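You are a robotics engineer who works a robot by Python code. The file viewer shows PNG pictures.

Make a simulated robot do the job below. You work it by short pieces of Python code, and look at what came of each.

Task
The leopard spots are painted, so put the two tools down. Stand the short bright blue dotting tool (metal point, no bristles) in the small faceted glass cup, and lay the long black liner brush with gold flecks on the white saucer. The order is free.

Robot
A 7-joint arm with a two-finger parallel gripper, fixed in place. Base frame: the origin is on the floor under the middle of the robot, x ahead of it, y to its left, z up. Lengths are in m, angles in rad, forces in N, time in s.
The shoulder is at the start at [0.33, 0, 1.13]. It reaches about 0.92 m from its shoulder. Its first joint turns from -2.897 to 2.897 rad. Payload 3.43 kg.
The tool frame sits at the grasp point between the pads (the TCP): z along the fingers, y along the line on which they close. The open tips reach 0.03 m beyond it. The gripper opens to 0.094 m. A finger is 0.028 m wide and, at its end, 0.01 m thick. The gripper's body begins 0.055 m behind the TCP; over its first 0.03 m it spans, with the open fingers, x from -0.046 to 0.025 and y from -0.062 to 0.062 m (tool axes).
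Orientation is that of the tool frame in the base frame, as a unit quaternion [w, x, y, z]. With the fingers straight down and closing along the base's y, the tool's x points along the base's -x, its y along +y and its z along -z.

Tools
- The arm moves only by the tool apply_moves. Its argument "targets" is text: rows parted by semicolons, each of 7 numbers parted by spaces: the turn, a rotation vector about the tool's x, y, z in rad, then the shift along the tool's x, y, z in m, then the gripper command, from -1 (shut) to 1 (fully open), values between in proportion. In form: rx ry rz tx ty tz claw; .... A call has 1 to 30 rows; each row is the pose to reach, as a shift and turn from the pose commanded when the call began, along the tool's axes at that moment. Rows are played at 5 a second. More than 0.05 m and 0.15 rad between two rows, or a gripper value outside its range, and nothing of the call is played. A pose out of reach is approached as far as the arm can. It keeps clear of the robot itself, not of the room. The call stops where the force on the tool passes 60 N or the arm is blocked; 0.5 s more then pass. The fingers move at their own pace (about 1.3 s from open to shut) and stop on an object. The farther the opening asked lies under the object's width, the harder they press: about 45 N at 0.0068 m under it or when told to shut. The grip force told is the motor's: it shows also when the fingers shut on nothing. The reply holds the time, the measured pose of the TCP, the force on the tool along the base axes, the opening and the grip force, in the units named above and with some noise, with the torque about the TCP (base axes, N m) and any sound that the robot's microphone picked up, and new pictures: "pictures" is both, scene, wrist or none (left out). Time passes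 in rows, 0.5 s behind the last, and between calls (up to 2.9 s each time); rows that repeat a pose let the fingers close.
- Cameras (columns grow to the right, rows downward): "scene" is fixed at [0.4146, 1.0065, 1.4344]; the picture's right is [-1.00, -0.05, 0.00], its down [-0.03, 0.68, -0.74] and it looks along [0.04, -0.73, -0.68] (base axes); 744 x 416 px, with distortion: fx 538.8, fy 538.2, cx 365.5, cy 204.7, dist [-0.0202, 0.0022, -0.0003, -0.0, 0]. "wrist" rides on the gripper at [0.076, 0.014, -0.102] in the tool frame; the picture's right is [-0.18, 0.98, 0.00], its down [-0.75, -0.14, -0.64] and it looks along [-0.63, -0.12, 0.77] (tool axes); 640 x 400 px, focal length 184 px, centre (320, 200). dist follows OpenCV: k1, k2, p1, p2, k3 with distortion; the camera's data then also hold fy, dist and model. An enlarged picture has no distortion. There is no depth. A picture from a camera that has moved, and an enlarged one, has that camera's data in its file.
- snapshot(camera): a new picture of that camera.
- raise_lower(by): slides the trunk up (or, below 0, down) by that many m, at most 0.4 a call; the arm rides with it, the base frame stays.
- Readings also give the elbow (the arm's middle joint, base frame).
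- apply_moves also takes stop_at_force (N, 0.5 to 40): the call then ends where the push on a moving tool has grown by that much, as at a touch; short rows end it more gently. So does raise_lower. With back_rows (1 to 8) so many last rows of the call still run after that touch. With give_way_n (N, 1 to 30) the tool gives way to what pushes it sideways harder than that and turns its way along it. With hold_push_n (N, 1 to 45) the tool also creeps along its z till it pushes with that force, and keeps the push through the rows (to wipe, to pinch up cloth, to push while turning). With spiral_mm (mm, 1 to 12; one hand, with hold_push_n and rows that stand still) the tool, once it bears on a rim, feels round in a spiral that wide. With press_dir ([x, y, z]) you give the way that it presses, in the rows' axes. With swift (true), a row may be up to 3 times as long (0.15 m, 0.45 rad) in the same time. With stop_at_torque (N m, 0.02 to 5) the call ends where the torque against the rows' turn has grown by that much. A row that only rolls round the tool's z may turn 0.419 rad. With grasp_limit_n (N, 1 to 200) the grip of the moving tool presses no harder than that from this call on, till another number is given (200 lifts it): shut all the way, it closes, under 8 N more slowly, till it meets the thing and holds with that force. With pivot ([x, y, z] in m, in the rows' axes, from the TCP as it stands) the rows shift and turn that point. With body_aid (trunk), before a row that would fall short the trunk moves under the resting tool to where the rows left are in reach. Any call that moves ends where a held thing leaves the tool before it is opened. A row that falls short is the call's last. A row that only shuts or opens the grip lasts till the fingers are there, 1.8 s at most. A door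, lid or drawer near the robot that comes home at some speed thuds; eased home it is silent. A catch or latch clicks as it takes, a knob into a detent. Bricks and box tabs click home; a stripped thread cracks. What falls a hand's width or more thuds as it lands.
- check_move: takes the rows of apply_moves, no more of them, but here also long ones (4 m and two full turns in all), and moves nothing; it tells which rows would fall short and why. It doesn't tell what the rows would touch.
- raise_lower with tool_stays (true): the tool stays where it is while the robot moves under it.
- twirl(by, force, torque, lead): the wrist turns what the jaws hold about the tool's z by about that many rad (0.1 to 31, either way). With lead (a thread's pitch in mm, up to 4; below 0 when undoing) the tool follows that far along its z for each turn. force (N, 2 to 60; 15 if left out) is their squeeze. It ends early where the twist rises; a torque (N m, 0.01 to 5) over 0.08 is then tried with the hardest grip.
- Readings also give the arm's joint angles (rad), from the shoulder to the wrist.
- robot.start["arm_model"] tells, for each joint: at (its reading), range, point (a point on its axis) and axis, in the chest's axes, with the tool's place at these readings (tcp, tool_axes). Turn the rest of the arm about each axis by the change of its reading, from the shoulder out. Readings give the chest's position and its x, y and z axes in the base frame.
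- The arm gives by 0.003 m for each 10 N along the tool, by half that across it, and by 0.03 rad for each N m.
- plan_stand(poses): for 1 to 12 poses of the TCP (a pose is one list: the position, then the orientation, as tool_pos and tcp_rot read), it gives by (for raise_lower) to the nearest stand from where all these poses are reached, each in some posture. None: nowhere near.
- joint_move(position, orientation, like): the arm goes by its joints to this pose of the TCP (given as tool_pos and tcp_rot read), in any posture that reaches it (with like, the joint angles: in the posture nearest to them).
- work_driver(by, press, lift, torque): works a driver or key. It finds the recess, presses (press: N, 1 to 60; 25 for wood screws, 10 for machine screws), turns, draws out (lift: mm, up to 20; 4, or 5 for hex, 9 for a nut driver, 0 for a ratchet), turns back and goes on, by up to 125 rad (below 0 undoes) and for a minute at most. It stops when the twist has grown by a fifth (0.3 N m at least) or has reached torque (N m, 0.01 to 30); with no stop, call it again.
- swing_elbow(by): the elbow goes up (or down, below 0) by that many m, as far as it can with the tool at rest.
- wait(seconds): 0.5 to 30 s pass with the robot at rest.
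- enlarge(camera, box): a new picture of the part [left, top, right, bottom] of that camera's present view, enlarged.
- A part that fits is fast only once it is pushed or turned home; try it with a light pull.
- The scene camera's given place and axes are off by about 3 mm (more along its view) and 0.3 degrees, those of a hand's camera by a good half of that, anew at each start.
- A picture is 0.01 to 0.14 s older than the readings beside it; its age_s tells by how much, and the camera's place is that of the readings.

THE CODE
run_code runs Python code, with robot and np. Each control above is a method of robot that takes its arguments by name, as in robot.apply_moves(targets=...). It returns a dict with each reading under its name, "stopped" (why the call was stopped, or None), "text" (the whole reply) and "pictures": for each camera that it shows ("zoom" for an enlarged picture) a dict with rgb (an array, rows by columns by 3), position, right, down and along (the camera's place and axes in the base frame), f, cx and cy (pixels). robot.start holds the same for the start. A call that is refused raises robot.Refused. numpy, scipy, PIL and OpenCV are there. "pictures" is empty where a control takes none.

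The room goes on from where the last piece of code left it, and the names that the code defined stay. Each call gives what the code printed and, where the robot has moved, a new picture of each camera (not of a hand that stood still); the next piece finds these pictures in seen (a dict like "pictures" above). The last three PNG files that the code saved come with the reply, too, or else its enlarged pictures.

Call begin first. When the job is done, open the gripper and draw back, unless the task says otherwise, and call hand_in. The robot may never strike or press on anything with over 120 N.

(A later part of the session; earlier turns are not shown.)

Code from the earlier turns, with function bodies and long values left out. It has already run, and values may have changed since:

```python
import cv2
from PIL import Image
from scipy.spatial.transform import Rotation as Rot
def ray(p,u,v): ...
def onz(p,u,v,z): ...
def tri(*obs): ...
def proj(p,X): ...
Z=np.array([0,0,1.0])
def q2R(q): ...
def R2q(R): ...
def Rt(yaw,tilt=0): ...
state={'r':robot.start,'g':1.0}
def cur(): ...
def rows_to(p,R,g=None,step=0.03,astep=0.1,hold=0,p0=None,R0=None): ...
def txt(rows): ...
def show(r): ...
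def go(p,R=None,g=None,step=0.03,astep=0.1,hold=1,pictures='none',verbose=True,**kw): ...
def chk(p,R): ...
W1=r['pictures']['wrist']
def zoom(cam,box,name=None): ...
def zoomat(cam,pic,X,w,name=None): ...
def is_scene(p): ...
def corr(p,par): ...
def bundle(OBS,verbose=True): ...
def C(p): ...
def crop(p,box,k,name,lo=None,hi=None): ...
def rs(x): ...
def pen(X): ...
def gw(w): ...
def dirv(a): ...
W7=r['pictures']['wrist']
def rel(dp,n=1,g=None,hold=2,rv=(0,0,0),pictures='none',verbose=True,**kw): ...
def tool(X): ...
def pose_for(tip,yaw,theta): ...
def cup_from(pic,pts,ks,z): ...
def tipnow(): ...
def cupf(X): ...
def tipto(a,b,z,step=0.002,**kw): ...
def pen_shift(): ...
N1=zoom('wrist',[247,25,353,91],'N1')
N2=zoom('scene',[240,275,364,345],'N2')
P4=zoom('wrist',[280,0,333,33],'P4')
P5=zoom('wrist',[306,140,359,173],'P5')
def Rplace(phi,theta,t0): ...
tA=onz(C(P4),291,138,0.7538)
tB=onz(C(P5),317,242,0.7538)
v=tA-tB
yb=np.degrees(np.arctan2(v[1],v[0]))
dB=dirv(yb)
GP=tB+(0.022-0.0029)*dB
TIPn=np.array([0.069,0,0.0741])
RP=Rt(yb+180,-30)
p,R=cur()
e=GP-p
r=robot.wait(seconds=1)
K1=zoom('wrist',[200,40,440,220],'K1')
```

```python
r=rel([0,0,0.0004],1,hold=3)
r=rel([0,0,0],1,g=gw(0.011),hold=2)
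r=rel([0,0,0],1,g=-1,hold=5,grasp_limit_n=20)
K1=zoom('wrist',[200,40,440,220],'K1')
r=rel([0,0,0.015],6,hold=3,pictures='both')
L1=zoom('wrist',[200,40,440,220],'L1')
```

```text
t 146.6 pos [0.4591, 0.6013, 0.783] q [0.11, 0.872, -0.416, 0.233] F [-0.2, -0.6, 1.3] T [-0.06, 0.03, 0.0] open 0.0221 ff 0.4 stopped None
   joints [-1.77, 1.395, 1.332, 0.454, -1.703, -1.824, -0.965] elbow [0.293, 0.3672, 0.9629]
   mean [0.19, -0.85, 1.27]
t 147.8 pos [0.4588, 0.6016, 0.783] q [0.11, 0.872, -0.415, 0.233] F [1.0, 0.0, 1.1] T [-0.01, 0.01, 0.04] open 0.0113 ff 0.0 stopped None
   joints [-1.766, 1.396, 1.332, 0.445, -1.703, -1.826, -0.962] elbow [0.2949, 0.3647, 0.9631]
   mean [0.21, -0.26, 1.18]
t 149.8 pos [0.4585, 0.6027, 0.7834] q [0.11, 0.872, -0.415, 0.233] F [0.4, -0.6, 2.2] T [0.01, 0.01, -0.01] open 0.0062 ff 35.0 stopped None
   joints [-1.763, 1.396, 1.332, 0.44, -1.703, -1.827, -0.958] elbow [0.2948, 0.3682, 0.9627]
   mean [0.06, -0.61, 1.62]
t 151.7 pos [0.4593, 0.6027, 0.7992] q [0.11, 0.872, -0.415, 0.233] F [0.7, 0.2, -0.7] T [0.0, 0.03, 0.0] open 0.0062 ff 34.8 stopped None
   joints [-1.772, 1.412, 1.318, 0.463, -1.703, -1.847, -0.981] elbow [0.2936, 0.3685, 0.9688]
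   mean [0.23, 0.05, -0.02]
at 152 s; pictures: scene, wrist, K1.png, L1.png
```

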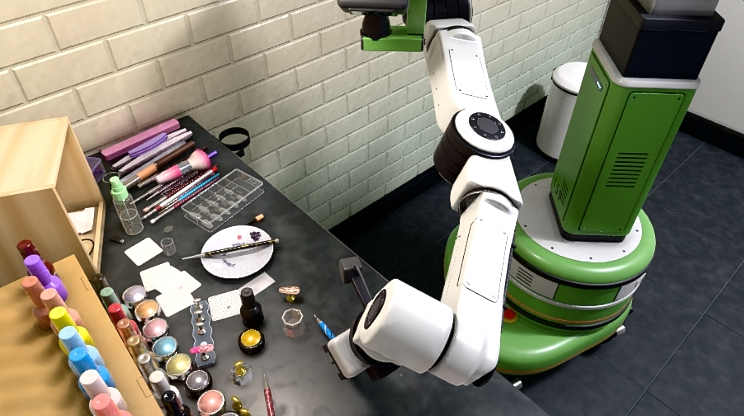

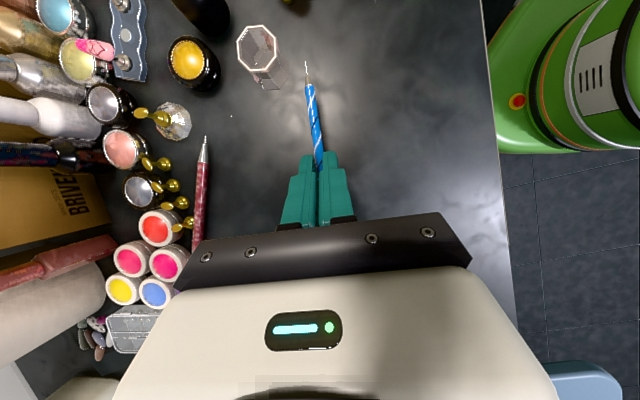

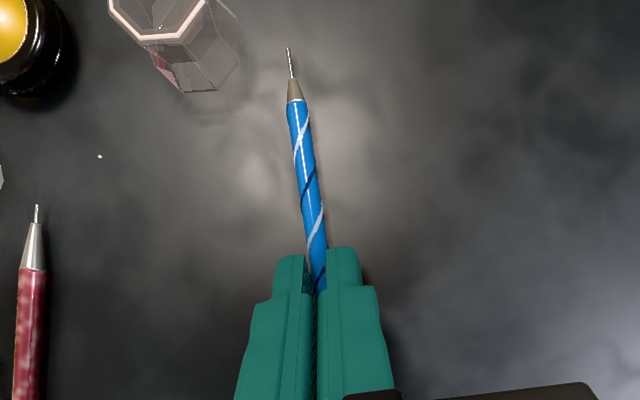

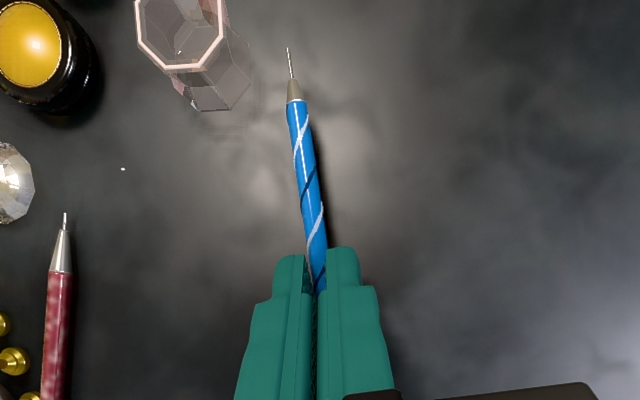

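```python
Rk=q2R([0.11,0.872,-0.415,0.233]);TIP=Rk.T@(onz(C(K1),288,49,0.7538)-np.array([0.4585,0.6027,0.7834]));print(TIP)
r=rel([0,-0.03,0.11],6,hold=0)
r=go([0.46,0.53,0.93],Rt(129,0),step=0.02,astep=0.08,hold=0)
R=Rplace(189,40,30);p=np.array([0.53,0.54,0.86])-R@TIP
chk(p,R)
p0,R0=cur();rv=Rot.from_matrix(R0.T@R).as_rotvec();print(np.degrees(np.linalg.norm(rv)))
r=go((p+p0)/2,R0@Rot.from_rotvec(rv/2).as_matrix(),astep=0.07,hold=1,pictures='both')
```

```text
[ 0.0698 -0.0004  0.0742]
t 153.4 pos [0.4589, 0.5732, 0.9093] q [0.11, 0.872, -0.415, 0.233] F [0.5, 0.0, -0.5] T [0.04, -0.01, 0.01] open 0.0062 ff 35.0 stopped None
   joints [-1.881, 1.546, 1.293, 0.735, -1.841, -1.953, -1.22] elbow [0.2488, 0.3618, 1.0114]
   mean None
t 155.2 pos [0.4606, 0.5291, 0.9311] q [-0.002, 0.903, -0.43, 0.0] F [0.5, -0.3, -0.6] T [0.01, -0.02, 0.02] open 0.0062 ff 35.0 stopped None
   joints [-2.044, 1.702, 1.391, 1.326, -1.656, -1.775, -1.553] elbow [0.1976, 0.3427, 1.0639]
every row is in reach
67.52290706933508
t 157.5 pos [0.4656, 0.5158, 0.9321] q [-0.277, 0.852, -0.436, -0.086] F [-0.8, 1.0, 0.2] T [0.03, -0.02, -0.01] open 0.0062 ff 34.9 stopped None
   joints [-2.241, 1.721, 1.36, 1.861, -1.269, -1.428, -1.845] elbow [0.1317, 0.3081, 1.0751]
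at 158 s; pictures: scene, wrist
```

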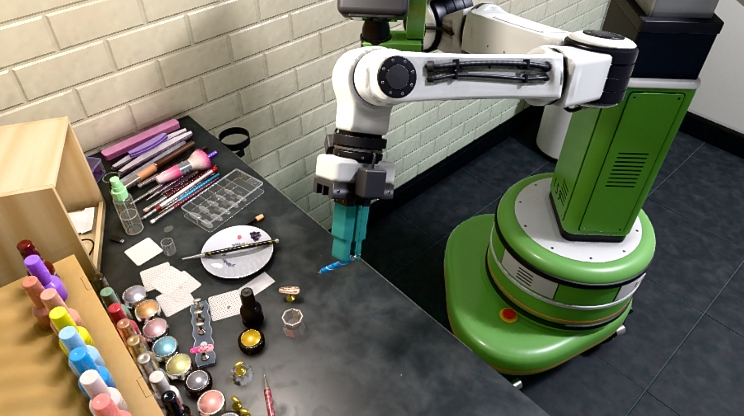

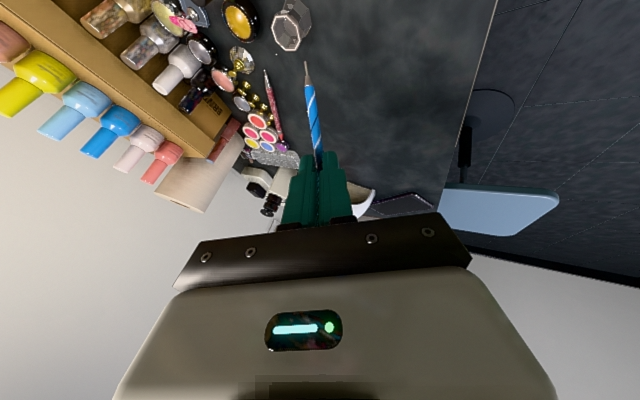

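```python
R=Rplace(189,36,30);p=np.array([0.545,0.54,0.85])-R@TIP
r=go(p,R,astep=0.06,hold=2)
p=np.array([0.551,0.54,0.803])-R@TIP
r=go(p,R,step=0.006,hold=4,pictures='both')
Wc=r['pictures']['wrist']
M1=zoomat('wrist',Wc,[0.548,0.54,0.785],130,'M1')
M2=zoom('scene',[255,265,379,345],'M2')
```

```text
t 160.0 pos [0.4942, 0.5015, 0.9262] q [-0.511, 0.728, -0.418, -0.186] F [-0.5, 0.5, 0.4] T [0.01, -0.03, 0.04] open 0.0062 ff 35.0 stopped None
   joints [-2.238, 1.695, 1.461, 2.244, -0.592, -1.431, -2.201] elbow [0.1306, 0.3109, 1.062]
t 162.5 pos [0.4968, 0.5027, 0.8834] q [-0.513, 0.727, -0.415, -0.187] F [0.2, 0.0, 0.2] T [-0.02, -0.02, 0.01] open 0.0062 ff 35.6 stopped None
   joints [-2.211, 1.641, 1.564, 2.253, -0.471, -1.438, -2.255] elbow [0.1385, 0.3207, 1.0372]
at 163 s; pictures: scene, wrist, M1.png, M2.png
```

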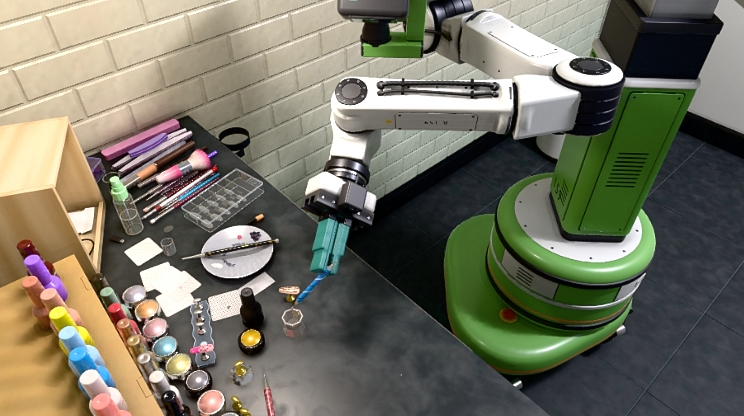

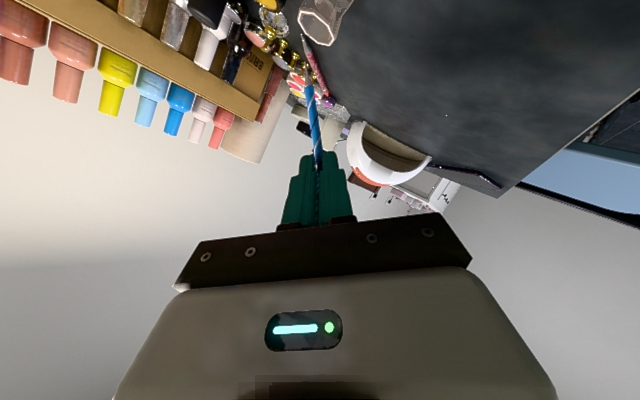

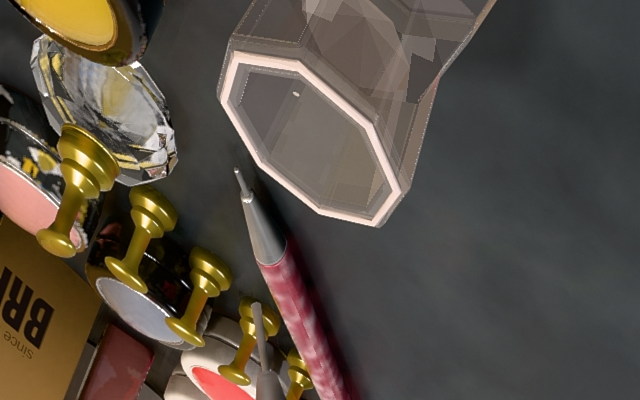

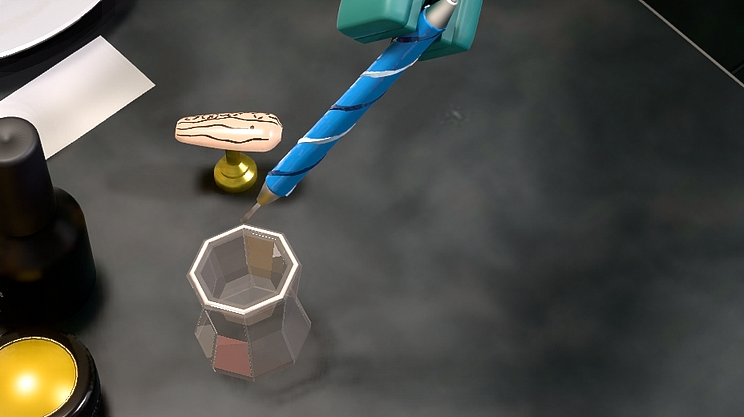

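```python
rs_=[(282,236),(297,264),(283,294),(246,311),(207,302),(191,273),(207,241),(244,227)]
c_s,sd=cup_from(M2,rs_,range(8),0.782);print(c_s,sd)
rw=[(235,57),(298,66),(369,126),(397,191),(376,220),(321,209),(259,160),(225,101)]
X=np.array([onz(C(M1),u,v,0.782) for u,v in rw]);c=X.mean(0);ang=np.degrees(np.arctan2(X[:,1]-c[1],X[:,0]-c[0]));print(c,ang.round(0),np.linalg.norm(X-c,axis=1))
ks=[int(np.argmin(np.abs((np.array([-127,-172,144,99,53,9,-36,-82])-a+180)%360-180))) for a in ang];print(ks)
T=[tri((C(M1),*rw[i]),(C(M2),*rs_[k])) for i,k in enumerate(ks)];Xc=np.array([t[0] for t in T]);print(Xc.mean(0),[t[1][0] for t in T])
tp,e=tri((C(M1),256,304),(C(M2),244,218));print(tp,e,tool(tp),tipnow())
```

```text
[0.5511 0.5396 0.782 ] [0.0002 0.0003 0.    ]
[0.5528 0.5412 0.782 ] [ -34.  -81. -127. -172.  147.  100.   52.   10.] [0.0148 0.0146 0.0148 0.0148 0.0146 0.0146 0.0148 0.0147]
[6, 7, 0, 1, 2, 3, 4, 5]
[0.5517 0.5397 0.7826] [0.0007, 0.0008, 0.0009, 0.0008, 0.0008, 0.0008, 0.0008, 0.0005]
[0.5497 0.5391 0.8054] [0.0008, 0.0008] [ 0.0705 -0.0007  0.0724] [0.5494 0.541  0.805 ]
at 163 s; pictures: none, as the robot has not moved
```

```python
TIP=tool(tp);CUP=Xc.mean(0);dL=dirv(189.5);nL=np.cross(Z,dL);print(cupf(tipnow()))
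r=tipto(-0.003,0,0.789,hold=3)
r=tipto(-0.0045,0,0.777,step=0.0015,hold=3)
r=tipto(-0.0055,0,0.770,step=0.001,hold=4,pictures='wrist')
def look():
    global N1,N2
    N1=zoom('wrist',[250,20,380,101],'N1')
    N2=zoom('scene',[265,270,365,345],'N2')
look()
```

```text
[0.002  0.0002 0.8054]
t 165.0 pos [0.5027, 0.5044, 0.8665] q [-0.513, 0.727, -0.415, -0.187] F [-1.4, -0.2, 0.1] T [0.0, 0.01, -0.01] open 0.0062 ff 34.8 stopped None
   joints [-2.192, 1.606, 1.595, 2.243, -0.424, -1.443, -2.26] elbow [0.1419, 0.3216, 1.0224]
   mean [0.07, -0.09, -0.05]
   tip in cup frame [-0.0041 -0.0005  0.7885]
t 167.3 pos [0.5033, 0.5025, 0.8559] q [-0.513, 0.727, -0.415, -0.187] F [-0.7, -0.1, 0.4] T [-0.03, 0.0, 0.02] open 0.0062 ff 35.2 stopped None
   joints [-2.189, 1.613, 1.614, 2.243, -0.415, -1.442, -2.279] elbow [0.1468, 0.3232, 1.018]
   mean [0.13, -0.13, -0.03]
   tip in cup frame [-0.0044  0.0015  0.7779]
t 170.0 pos [0.5038, 0.5054, 0.8471] q [-0.513, 0.727, -0.415, -0.187] F [0.6, 0.4, 0.3] T [0.04, -0.03, 0.0] open 0.0062 ff 34.9 stopped None
   joints [-2.185, 1.595, 1.63, 2.238, -0.391, -1.438, -2.279] elbow [0.1482, 0.3231, 1.0113]
   mean [0.01, 0.12, 0.2]
   tip in cup frame [-0.0054 -0.0013  0.7691]
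at 170 s; pictures: scene, wrist, N1.png, N2.png
```

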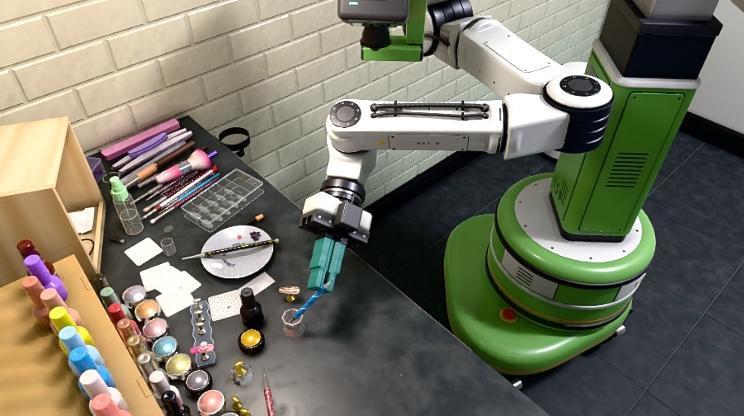

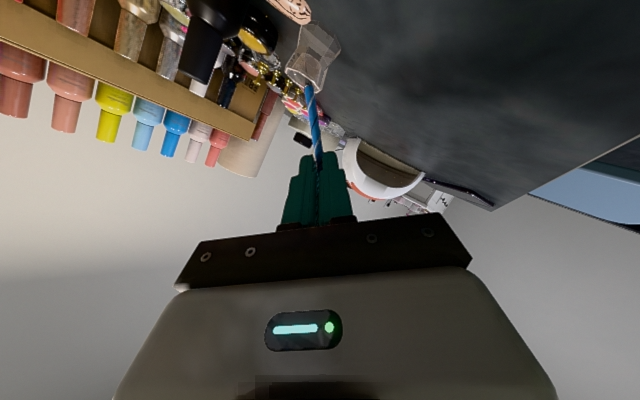

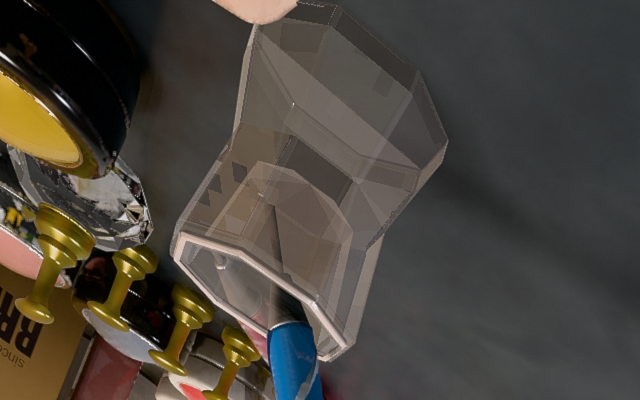

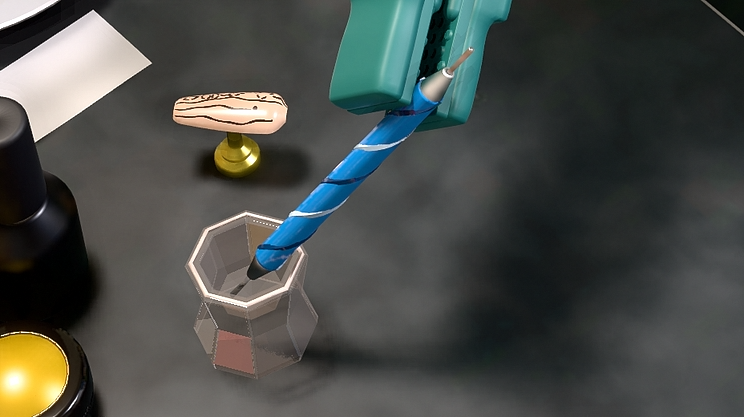

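```python
UT=np.array([np.cos(np.radians(30)),0,np.sin(np.radians(30))])
def lean():
    p,R=cur();u=R@UT;return round(float(np.degrees(np.arccos(-u[2]))),1),round(float(np.degrees(np.arctan2(-u[1],-u[0]))%360),1)
def tilt(dth,dp=(0,0,0),n=8,hold=5,**kw):
    p0,R0=cur();w=R0.T@(nL*np.radians(dth));t=R0.T@np.array(dp,float)
    rows=[list(w*i/n)+list(t*i/n)+[state['g']] for i in range(1,n+1)];rows+=[rows[-1]]*hold
    r=robot.apply_moves(targets=txt(rows),pivot=[float(v) for v in TIP],pictures='none',**kw);state['r']=r
    print('F',r.get('mean force'),'tip',cupf(tipnow()),'lean',lean(),r['stopped']);return r
def upright(p,name,k=1.0,ctr=None,size=(700,700),f=6000):
    # re-project a picture into a level view that looks at ctr
    q=C(p);ctr=CUP-0.005*Z if ctr is None else ctr
    a=ctr-q['position'];dist=np.linalg.norm(a);a/=dist;rr=np.cross(a,Z);rr/=np.linalg.norm(rr);dd=np.cross(a,rr)
    F=f*dist*2
    Kn=np.array([[F,0,size[0]/2],[0,F,size[1]/2],[0,0,1]]);K=np.array([[q['f'],0,q['cx']],[0,q['f'],q['cy']],[0,0,1]])
    H=K@np.array([q['right'],q['down'],q['along']])@np.column_stack([rr,dd,a])@np.linalg.inv(Kn)
    im=cv2.warpPerspective(p['rgb'],H,size,flags=cv2.WARP_INVERSE_MAP|cv2.INTER_CUBIC)
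    im=np.clip((im.astype(float)-25)*1.7,0,255).astype(np.uint8)
    if name: Image.fromarray(im).save(name+'.png')
    return im,dict(position=q['position'],right=rr,down=dd,along=a,f=F,cx=size[0]/2,cy=size[1]/2)
def look():
    global N1,N2,U1,U2
    N1=zoom('wrist',[257,35,363,101]);N2=zoom('scene',[265,270,365,345],'N2')
    a,U1=upright(N1,None);b,U2=upright(N2,None);Image.fromarray(np.hstack([a,b])).save('side.png')
print(lean())
tilt(4,dp=-0.0012*dL+0.0005*nL)
look()
```

```text
(36.3, 189.2)
F [0.04, -0.07, -0.02] tip [-0.0062 -0.0005  0.7686] lean (39.8, 189.0) None
at 173 s; pictures: scene, wrist, N2.png, side.png
```

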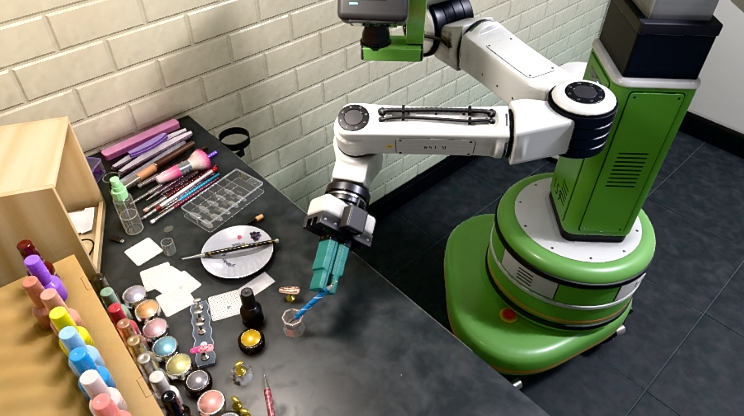

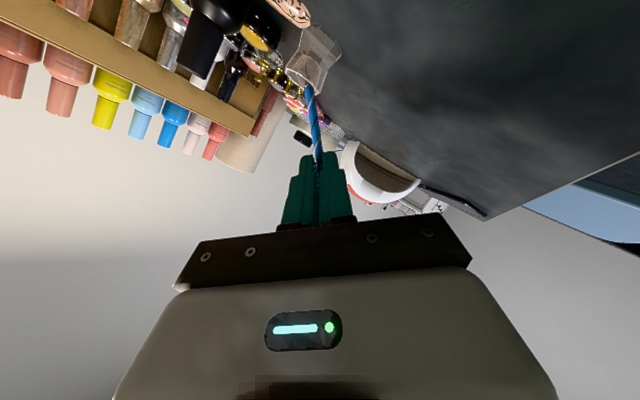

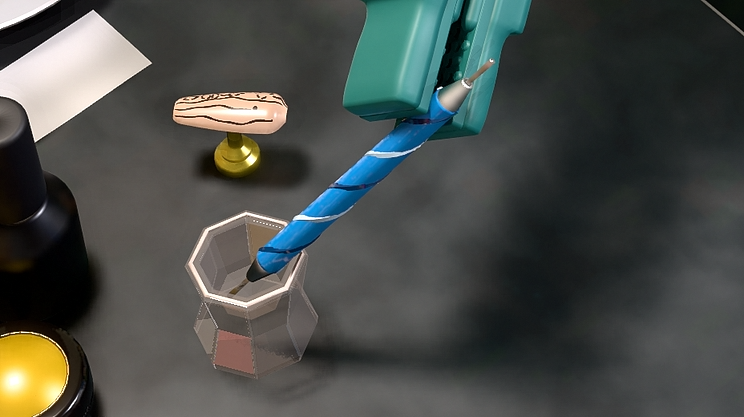

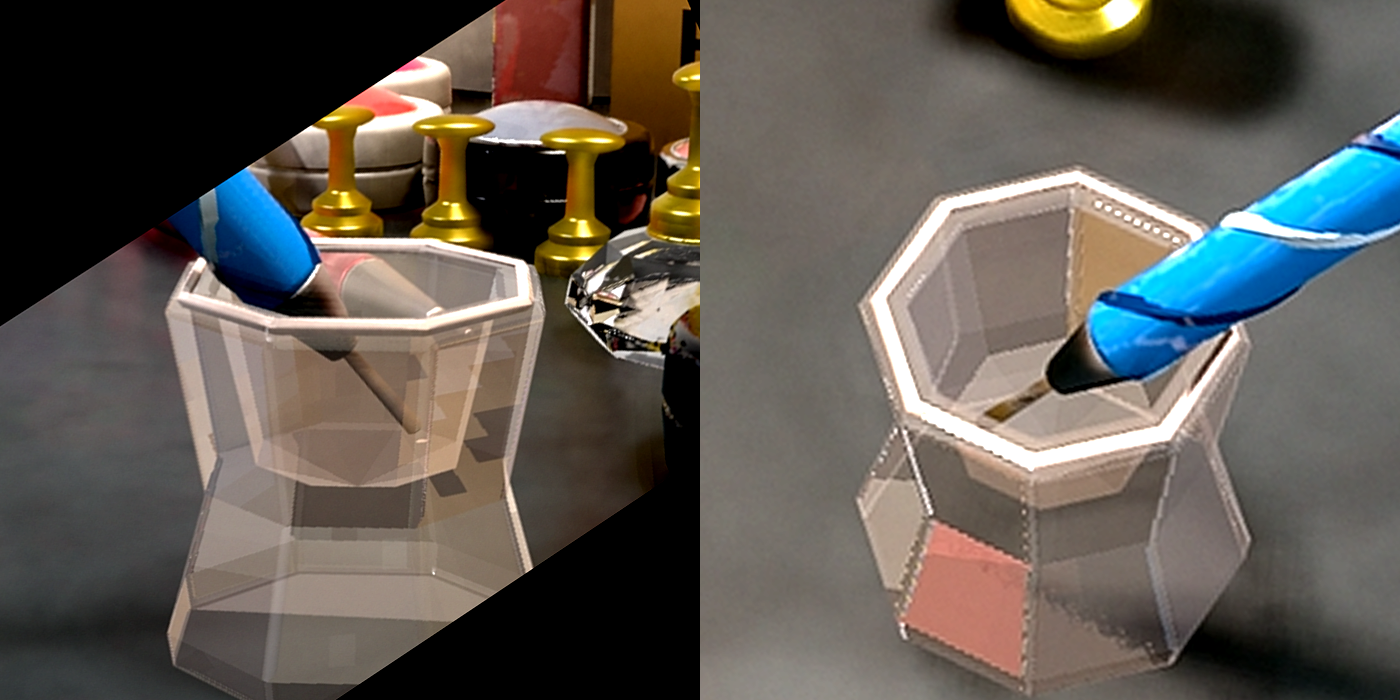

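```python
print(cupf(tri((U1,413,430),(U2,284,420))[0]),tri((U1,413,430),(U2,284,420))[1])
r=rel(-0.002*dL-0.0008*Z,4,hold=6,verbose=False);print(r['mean force'],cupf(tipnow()),lean())
look()
```

```text
[-0.0058 -0.0015  0.7693] [0.0005, 0.0005]
[-0.02, 0.09, 0.11] [-0.0066  0.0011  0.7676] (39.8, 189.0)
at 175 s; pictures: scene, wrist, N2.png, side.png
```

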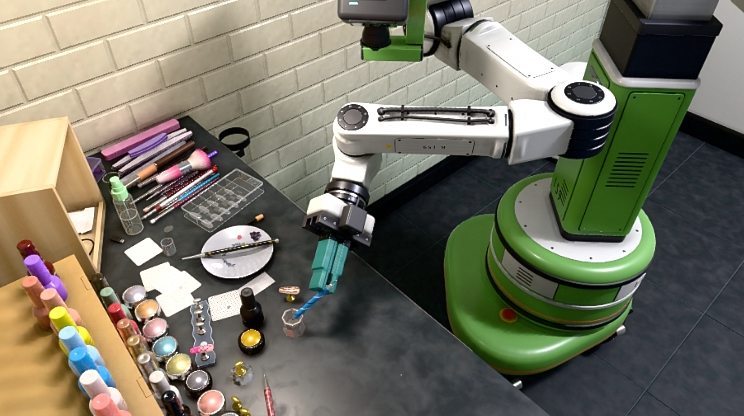

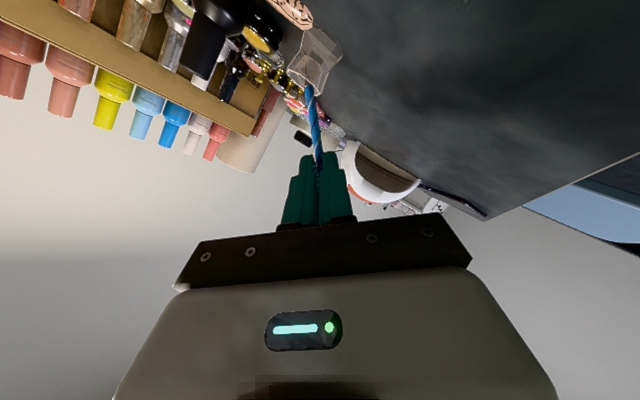

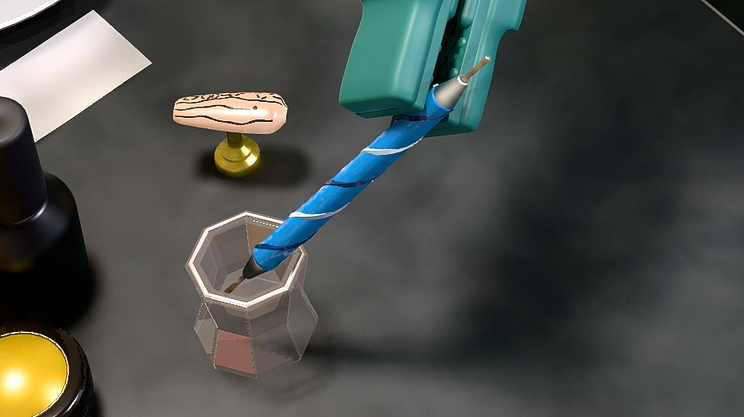

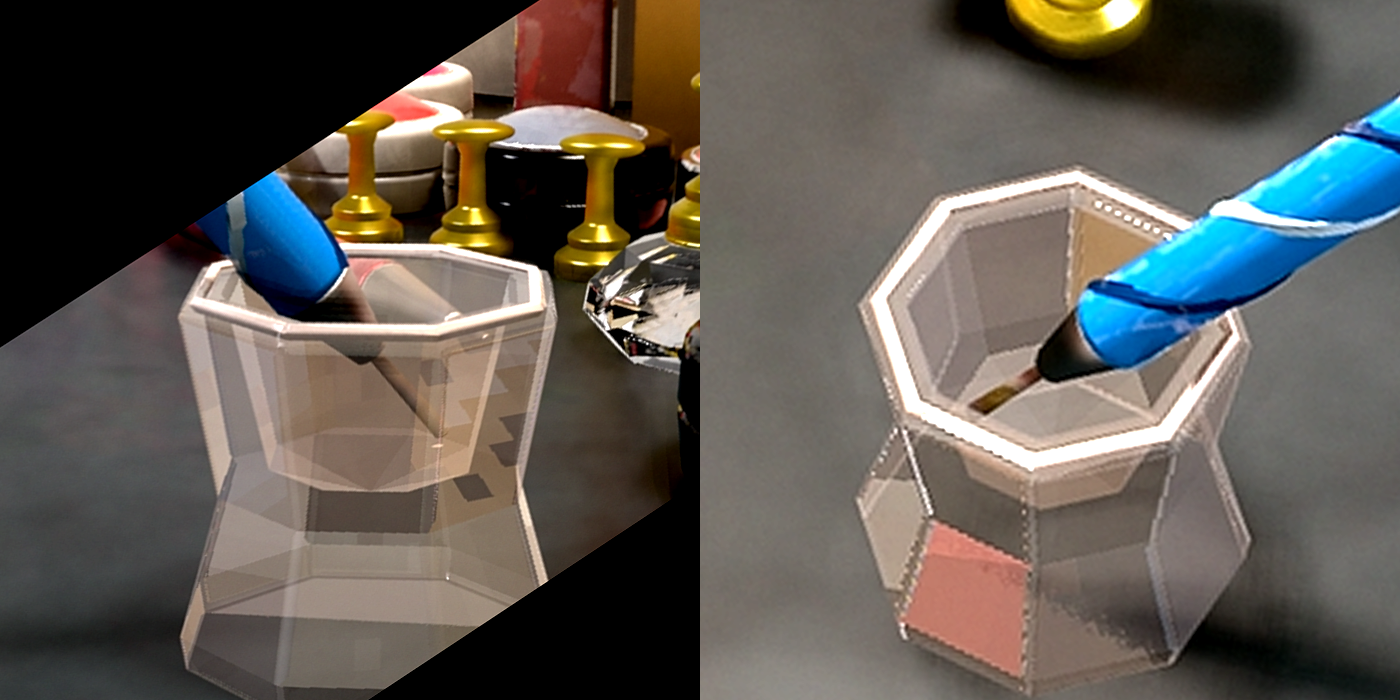

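```python
for i in range(4):
    r=rel((-0.0005*dL if i<2 else 0)-0.0007*Z,1,hold=8,verbose=False);f=r['mean force'];print(f,cupf(tipnow()),lean())
    if f[2]>0.45: break
look()
```

```text
[-0.08, -0.11, -0.11] [-0.0073 -0.0003  0.7671] (39.8, 189.0)
[-0.06, 0.05, -0.16] [-0.0073 -0.0004  0.7667] (39.8, 189.0)
[0.15, -0.06, -0.15] [-0.0078  0.0011  0.7645] (39.8, 189.0)
[-0.03, -0.06, -0.05] [-0.0079  0.001   0.7642] (39.8, 189.0)
at 182 s; pictures: scene, wrist, N2.png, side.png
```

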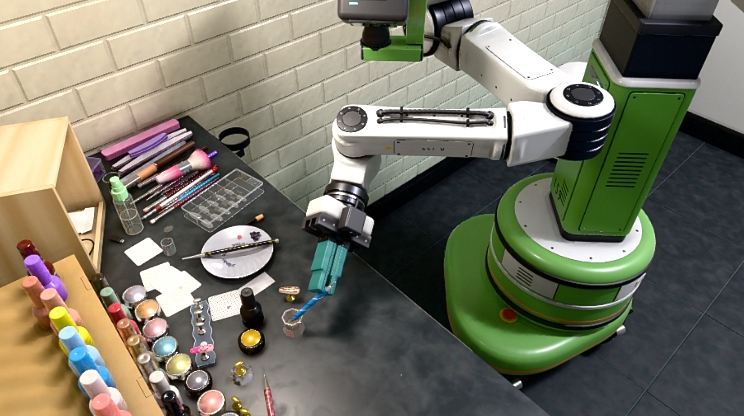

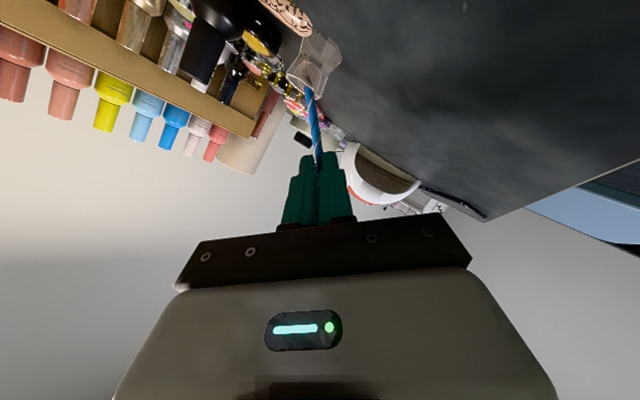

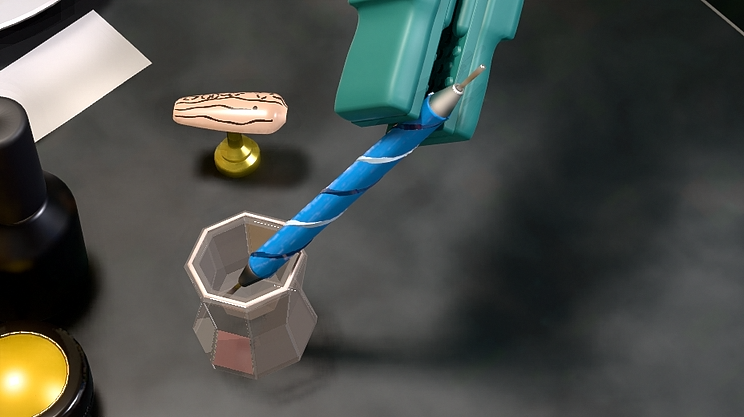

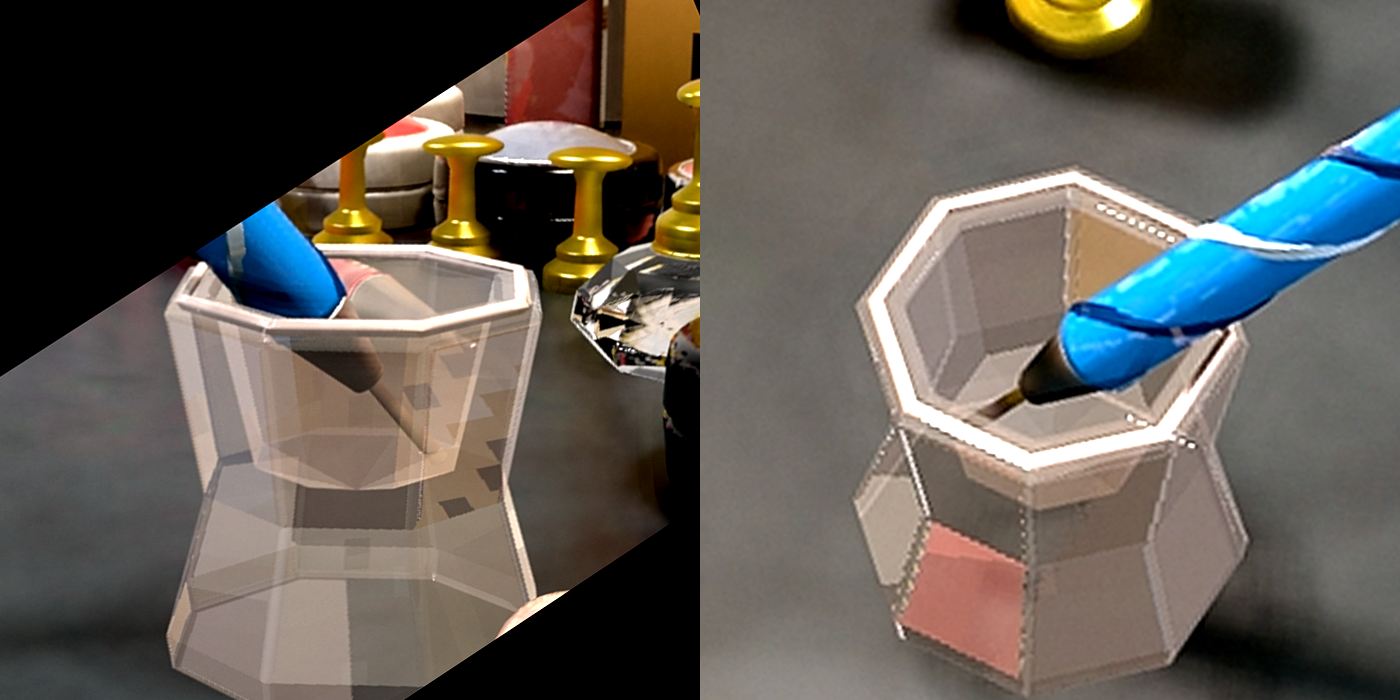

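```python
print(cupf(tri((U1,433,453),(U2,272,424))[0]))
tilt(1.5,n=5,hold=8)
look()
```

```text
[-0.0071 -0.0006  0.7674]
F [0.56, -0.3, 0.37] tip [-0.0087  0.0001  0.7638] lean (41.5, 189.2) None
at 185 s; pictures: scene, wrist, N2.png, side.png
```

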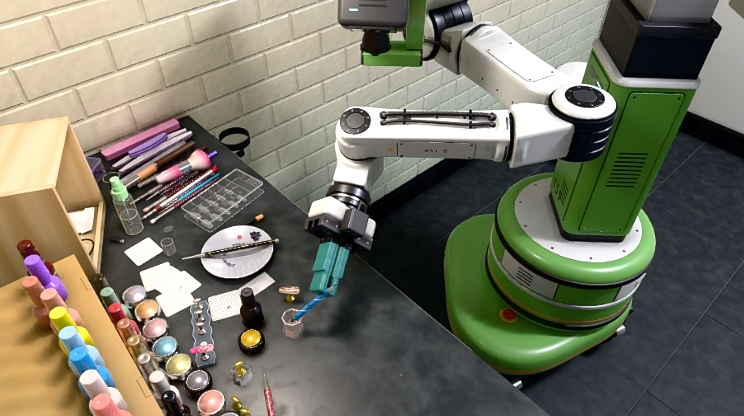

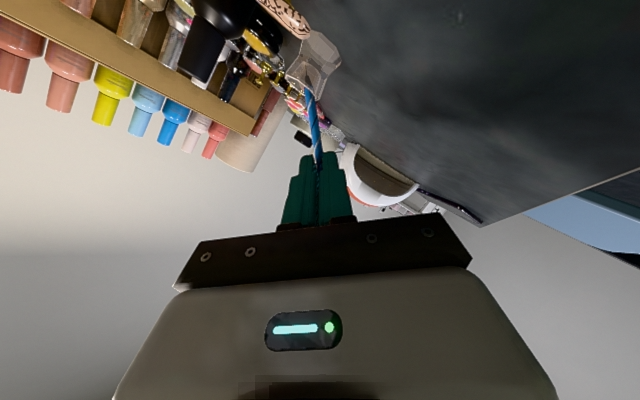

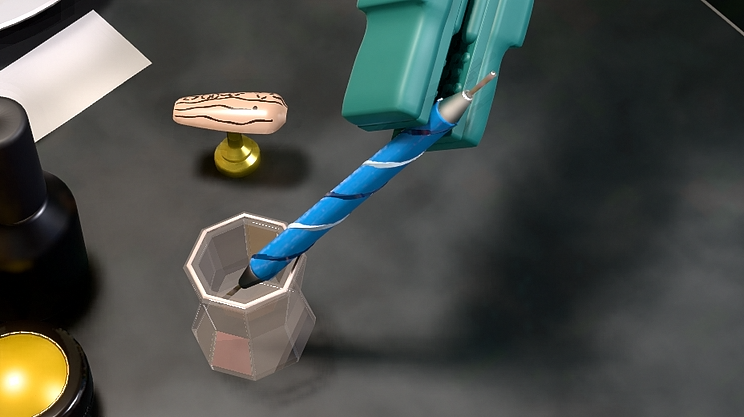

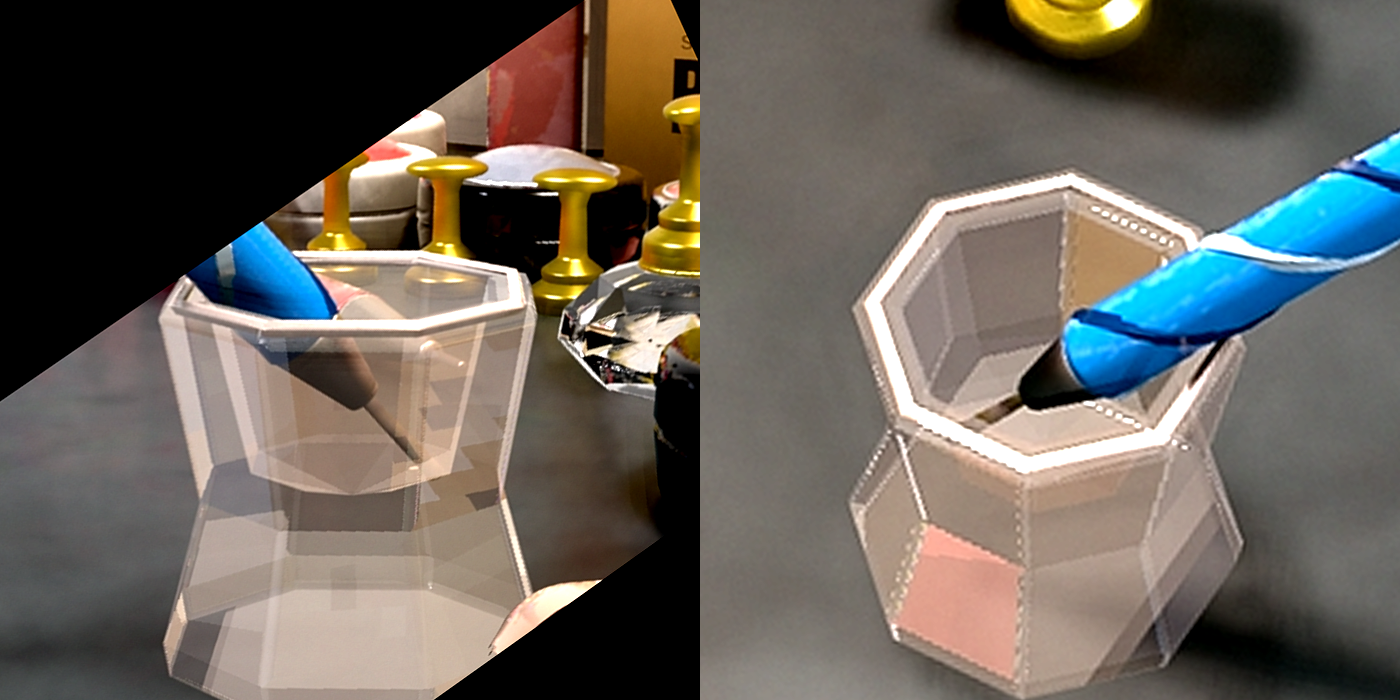

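```python
Q0=zoom('scene',[265,270,365,345])
r=rel([0,0,0],1,g=gw(0.0105),hold=5)
look()
Q1=N2
V1=zoom('wrist',[280,110,360,190],'V1')
```

```text
t 186.7 pos [0.5001, 0.5025, 0.8375] q [-0.537, 0.731, -0.39, -0.157] F [-0.4, -0.2, -0.4] T [0.01, 0.02, 0.02] open 0.01 ff 0.1 stopped None
   joints [-2.225, 1.564, 1.628, 2.264, -0.339, -1.401, -2.342] elbow [0.136, 0.3171, 0.9879]
   mean [0.12, 0.11, 0.29]
at 187 s; pictures: scene, wrist, N2.png, side.png, V1.png
```

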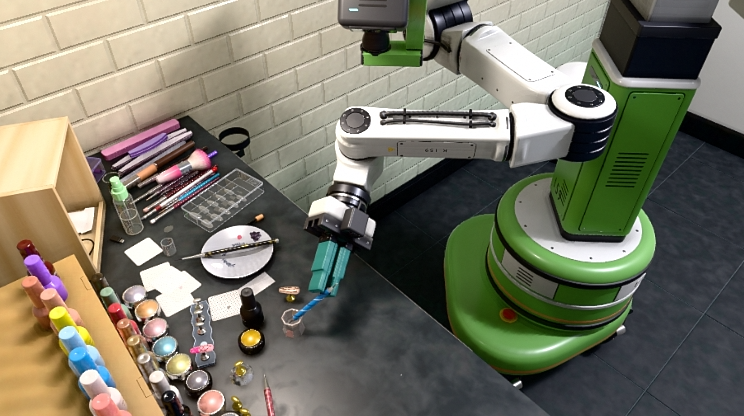

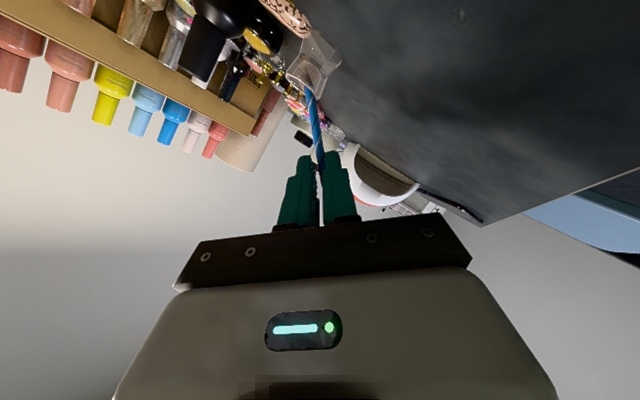

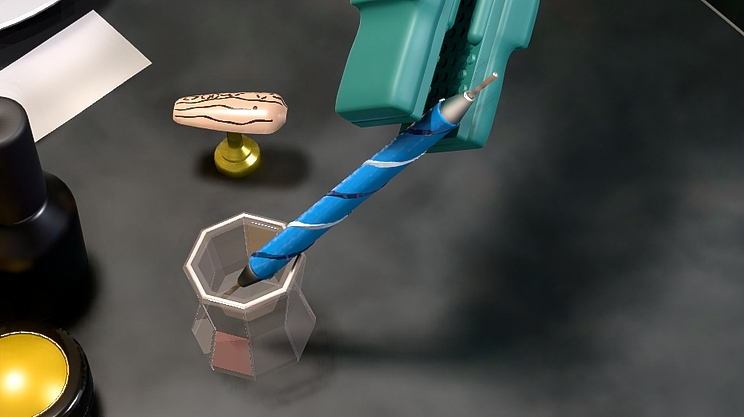

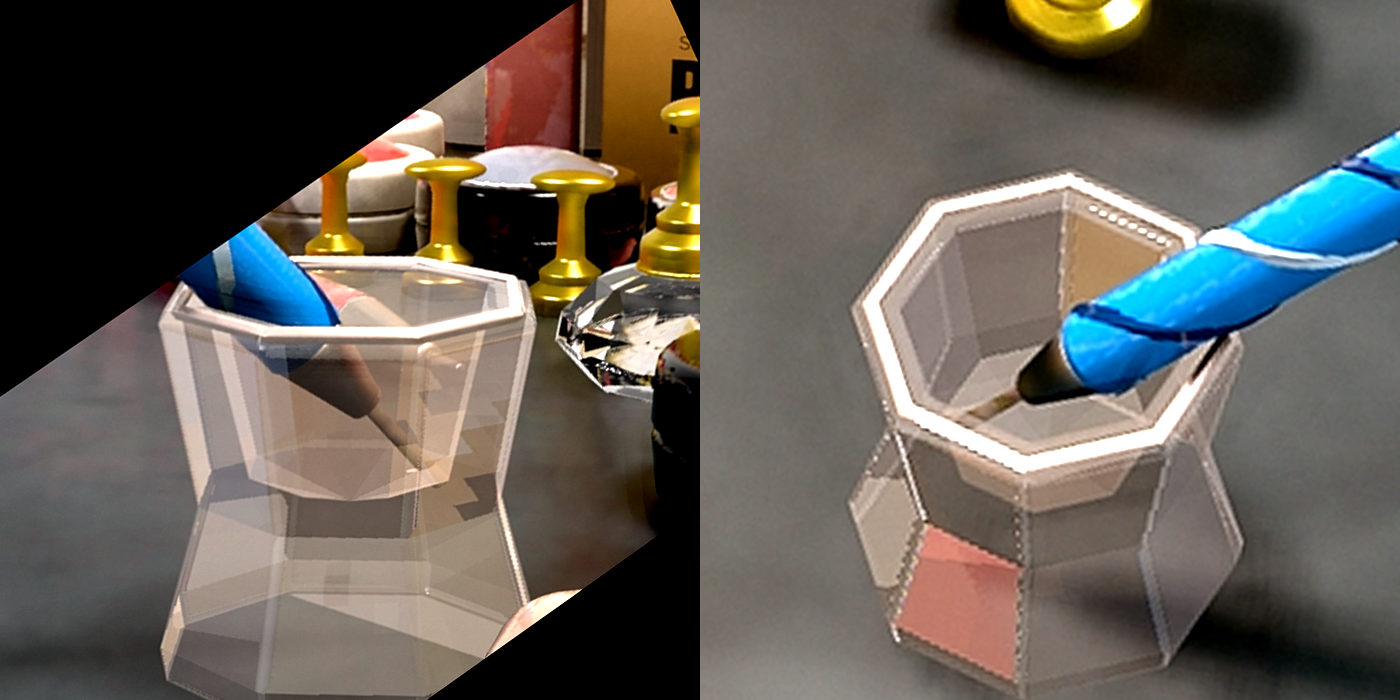

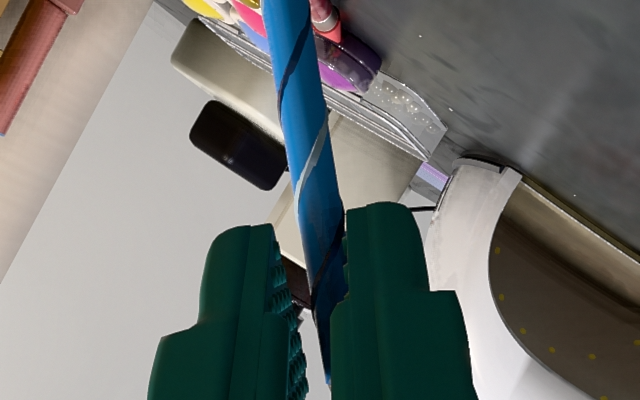

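```python
def track(ref,img,box=(470,62,506,98)):
    t=cv2.cvtColor(ref['rgb'][box[1]:box[3],box[0]:box[2]],cv2.COLOR_RGB2GRAY)
    m=cv2.matchTemplate(cv2.cvtColor(img['rgb'],cv2.COLOR_RGB2GRAY),t,cv2.TM_CCOEFF_NORMED);_,mx,_,loc=cv2.minMaxLoc(m)
    return loc[0]-box[0],loc[1]-box[1],round(mx,2)
def blue_axis(p):
    a=p['rgb'].astype(int);k=((a[...,2]-a[...,0])>70)&((a[...,2]-a[...,1])>25);ys,xs=np.nonzero(k)
    P=np.column_stack([xs,ys]).astype(float);c=P.mean(0);w,v=np.linalg.eigh(np.cov((P-c).T));d=v[:,1]*np.sign(v[0,1])
    return c.round(2),round(float(np.degrees(np.arctan2(-d[1],d[0]))),2),len(xs)
print(blue_axis(Q0),blue_axis(Q1))
for i in range(3):
    r=robot.wait(seconds=2);state['r']=r;Q=zoom('scene',[265,270,365,345]);print(blue_axis(Q))
r=rel([0,0,0],1,g=gw(0.0145),hold=5)
look();print(blue_axis(N2))
V1=zoom('wrist',[280,110,360,190],'V1')
```

```text
(array([346.52, 196.17]), 39.11, 5843) (array([346.98, 195.66]), 38.46, 5847)
(array([346.95, 195.69]), 38.45, 5849)
(array([346.96, 195.69]), 38.45, 5855)
(array([347.03, 195.63]), 38.45, 5858)
t 194.5 pos [0.5002, 0.5027, 0.8371] q [-0.538, 0.73, -0.39, -0.156] F [0.0, -0.7, 0.1] T [-0.01, 0.02, -0.01] open 0.0142 ff 0.1 stopped None
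   joints [-2.224, 1.562, 1.628, 2.264, -0.339, -1.401, -2.342] elbow [0.136, 0.3171, 0.9879]
   mean [0.01, 0.12, 0.09]
(array([347.88, 194.91]), 38.54, 5906)
at 195 s; pictures: scene, wrist, N2.png, side.png, V1.png
```

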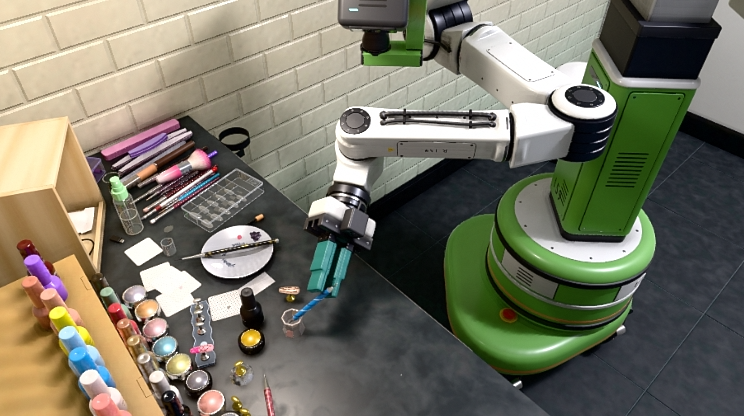

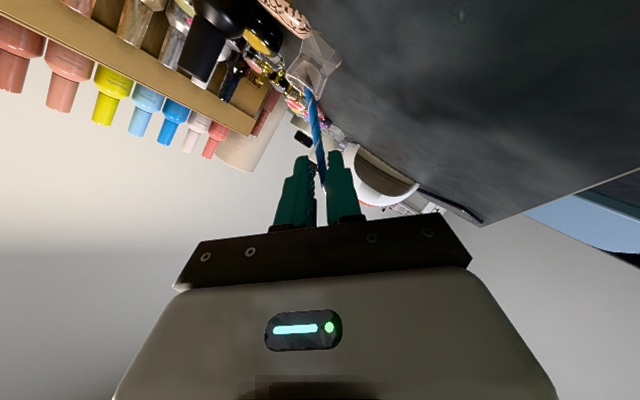

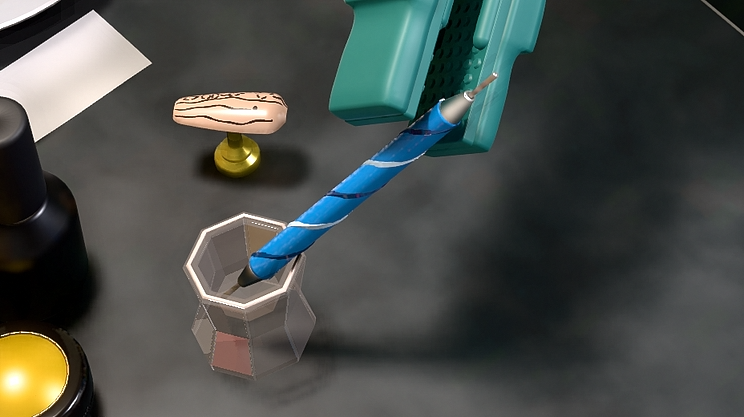

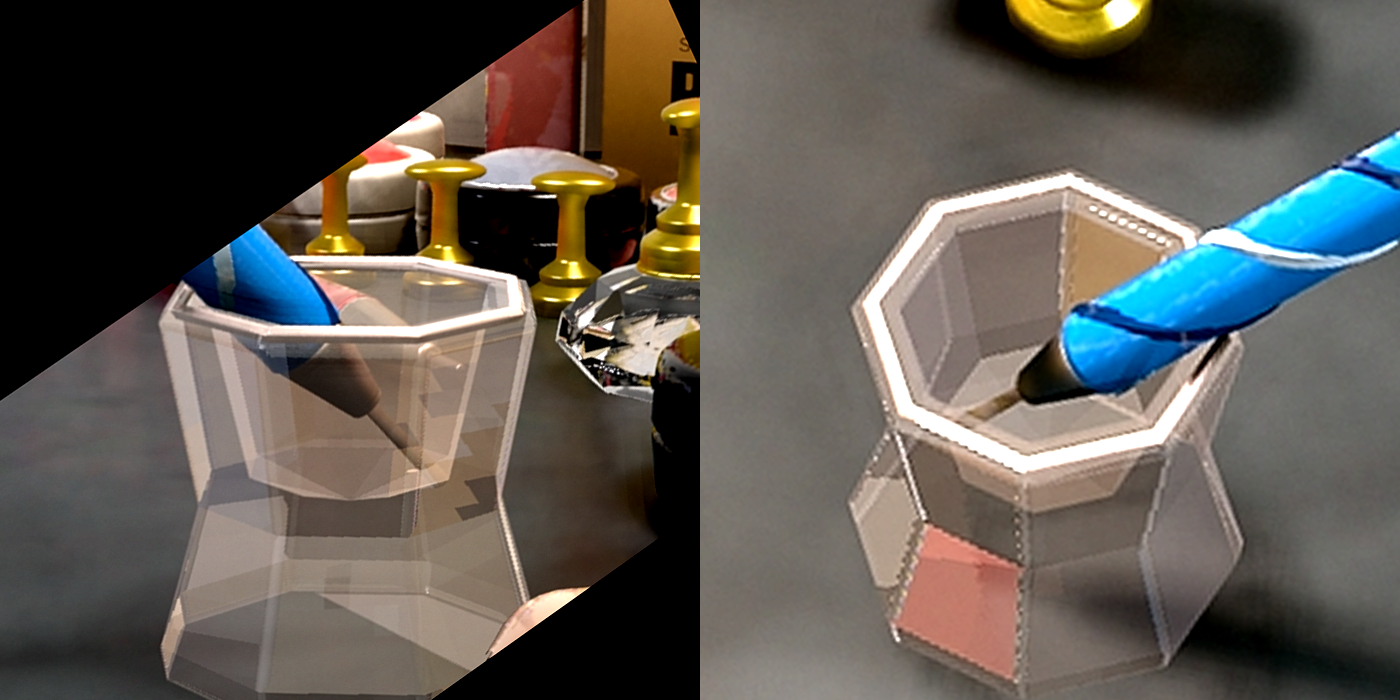

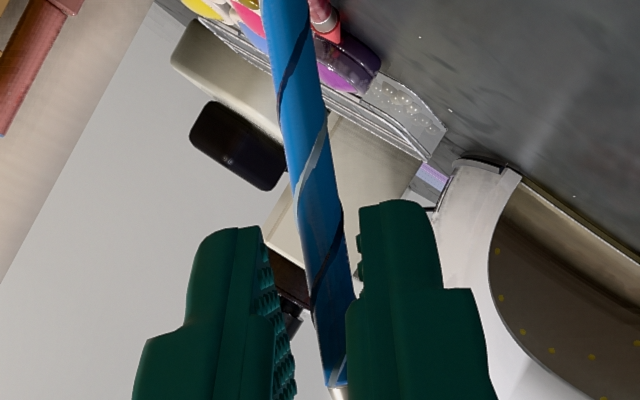

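```python
Qa=N2
for i in range(3):
    r=robot.wait(seconds=10);state['r']=r;Q=zoom('scene',[265,270,365,345]);print(r['clock'],blue_axis(Q),track(Qa,Q))
V1=zoom('wrist',[280,110,360,190],'V1')
look()
```

```text
204.5 (array([347.81, 194.96]), 38.54, 5903) (0, 0, 1.0)
214.5 (array([347.86, 194.96]), 38.54, 5905) (0, 0, 1.0)
224.5 (array([347.84, 194.96]), 38.55, 5911) (0, 0, 1.0)
at 225 s; pictures: scene, wrist, V1.png, N2.png, side.png
```

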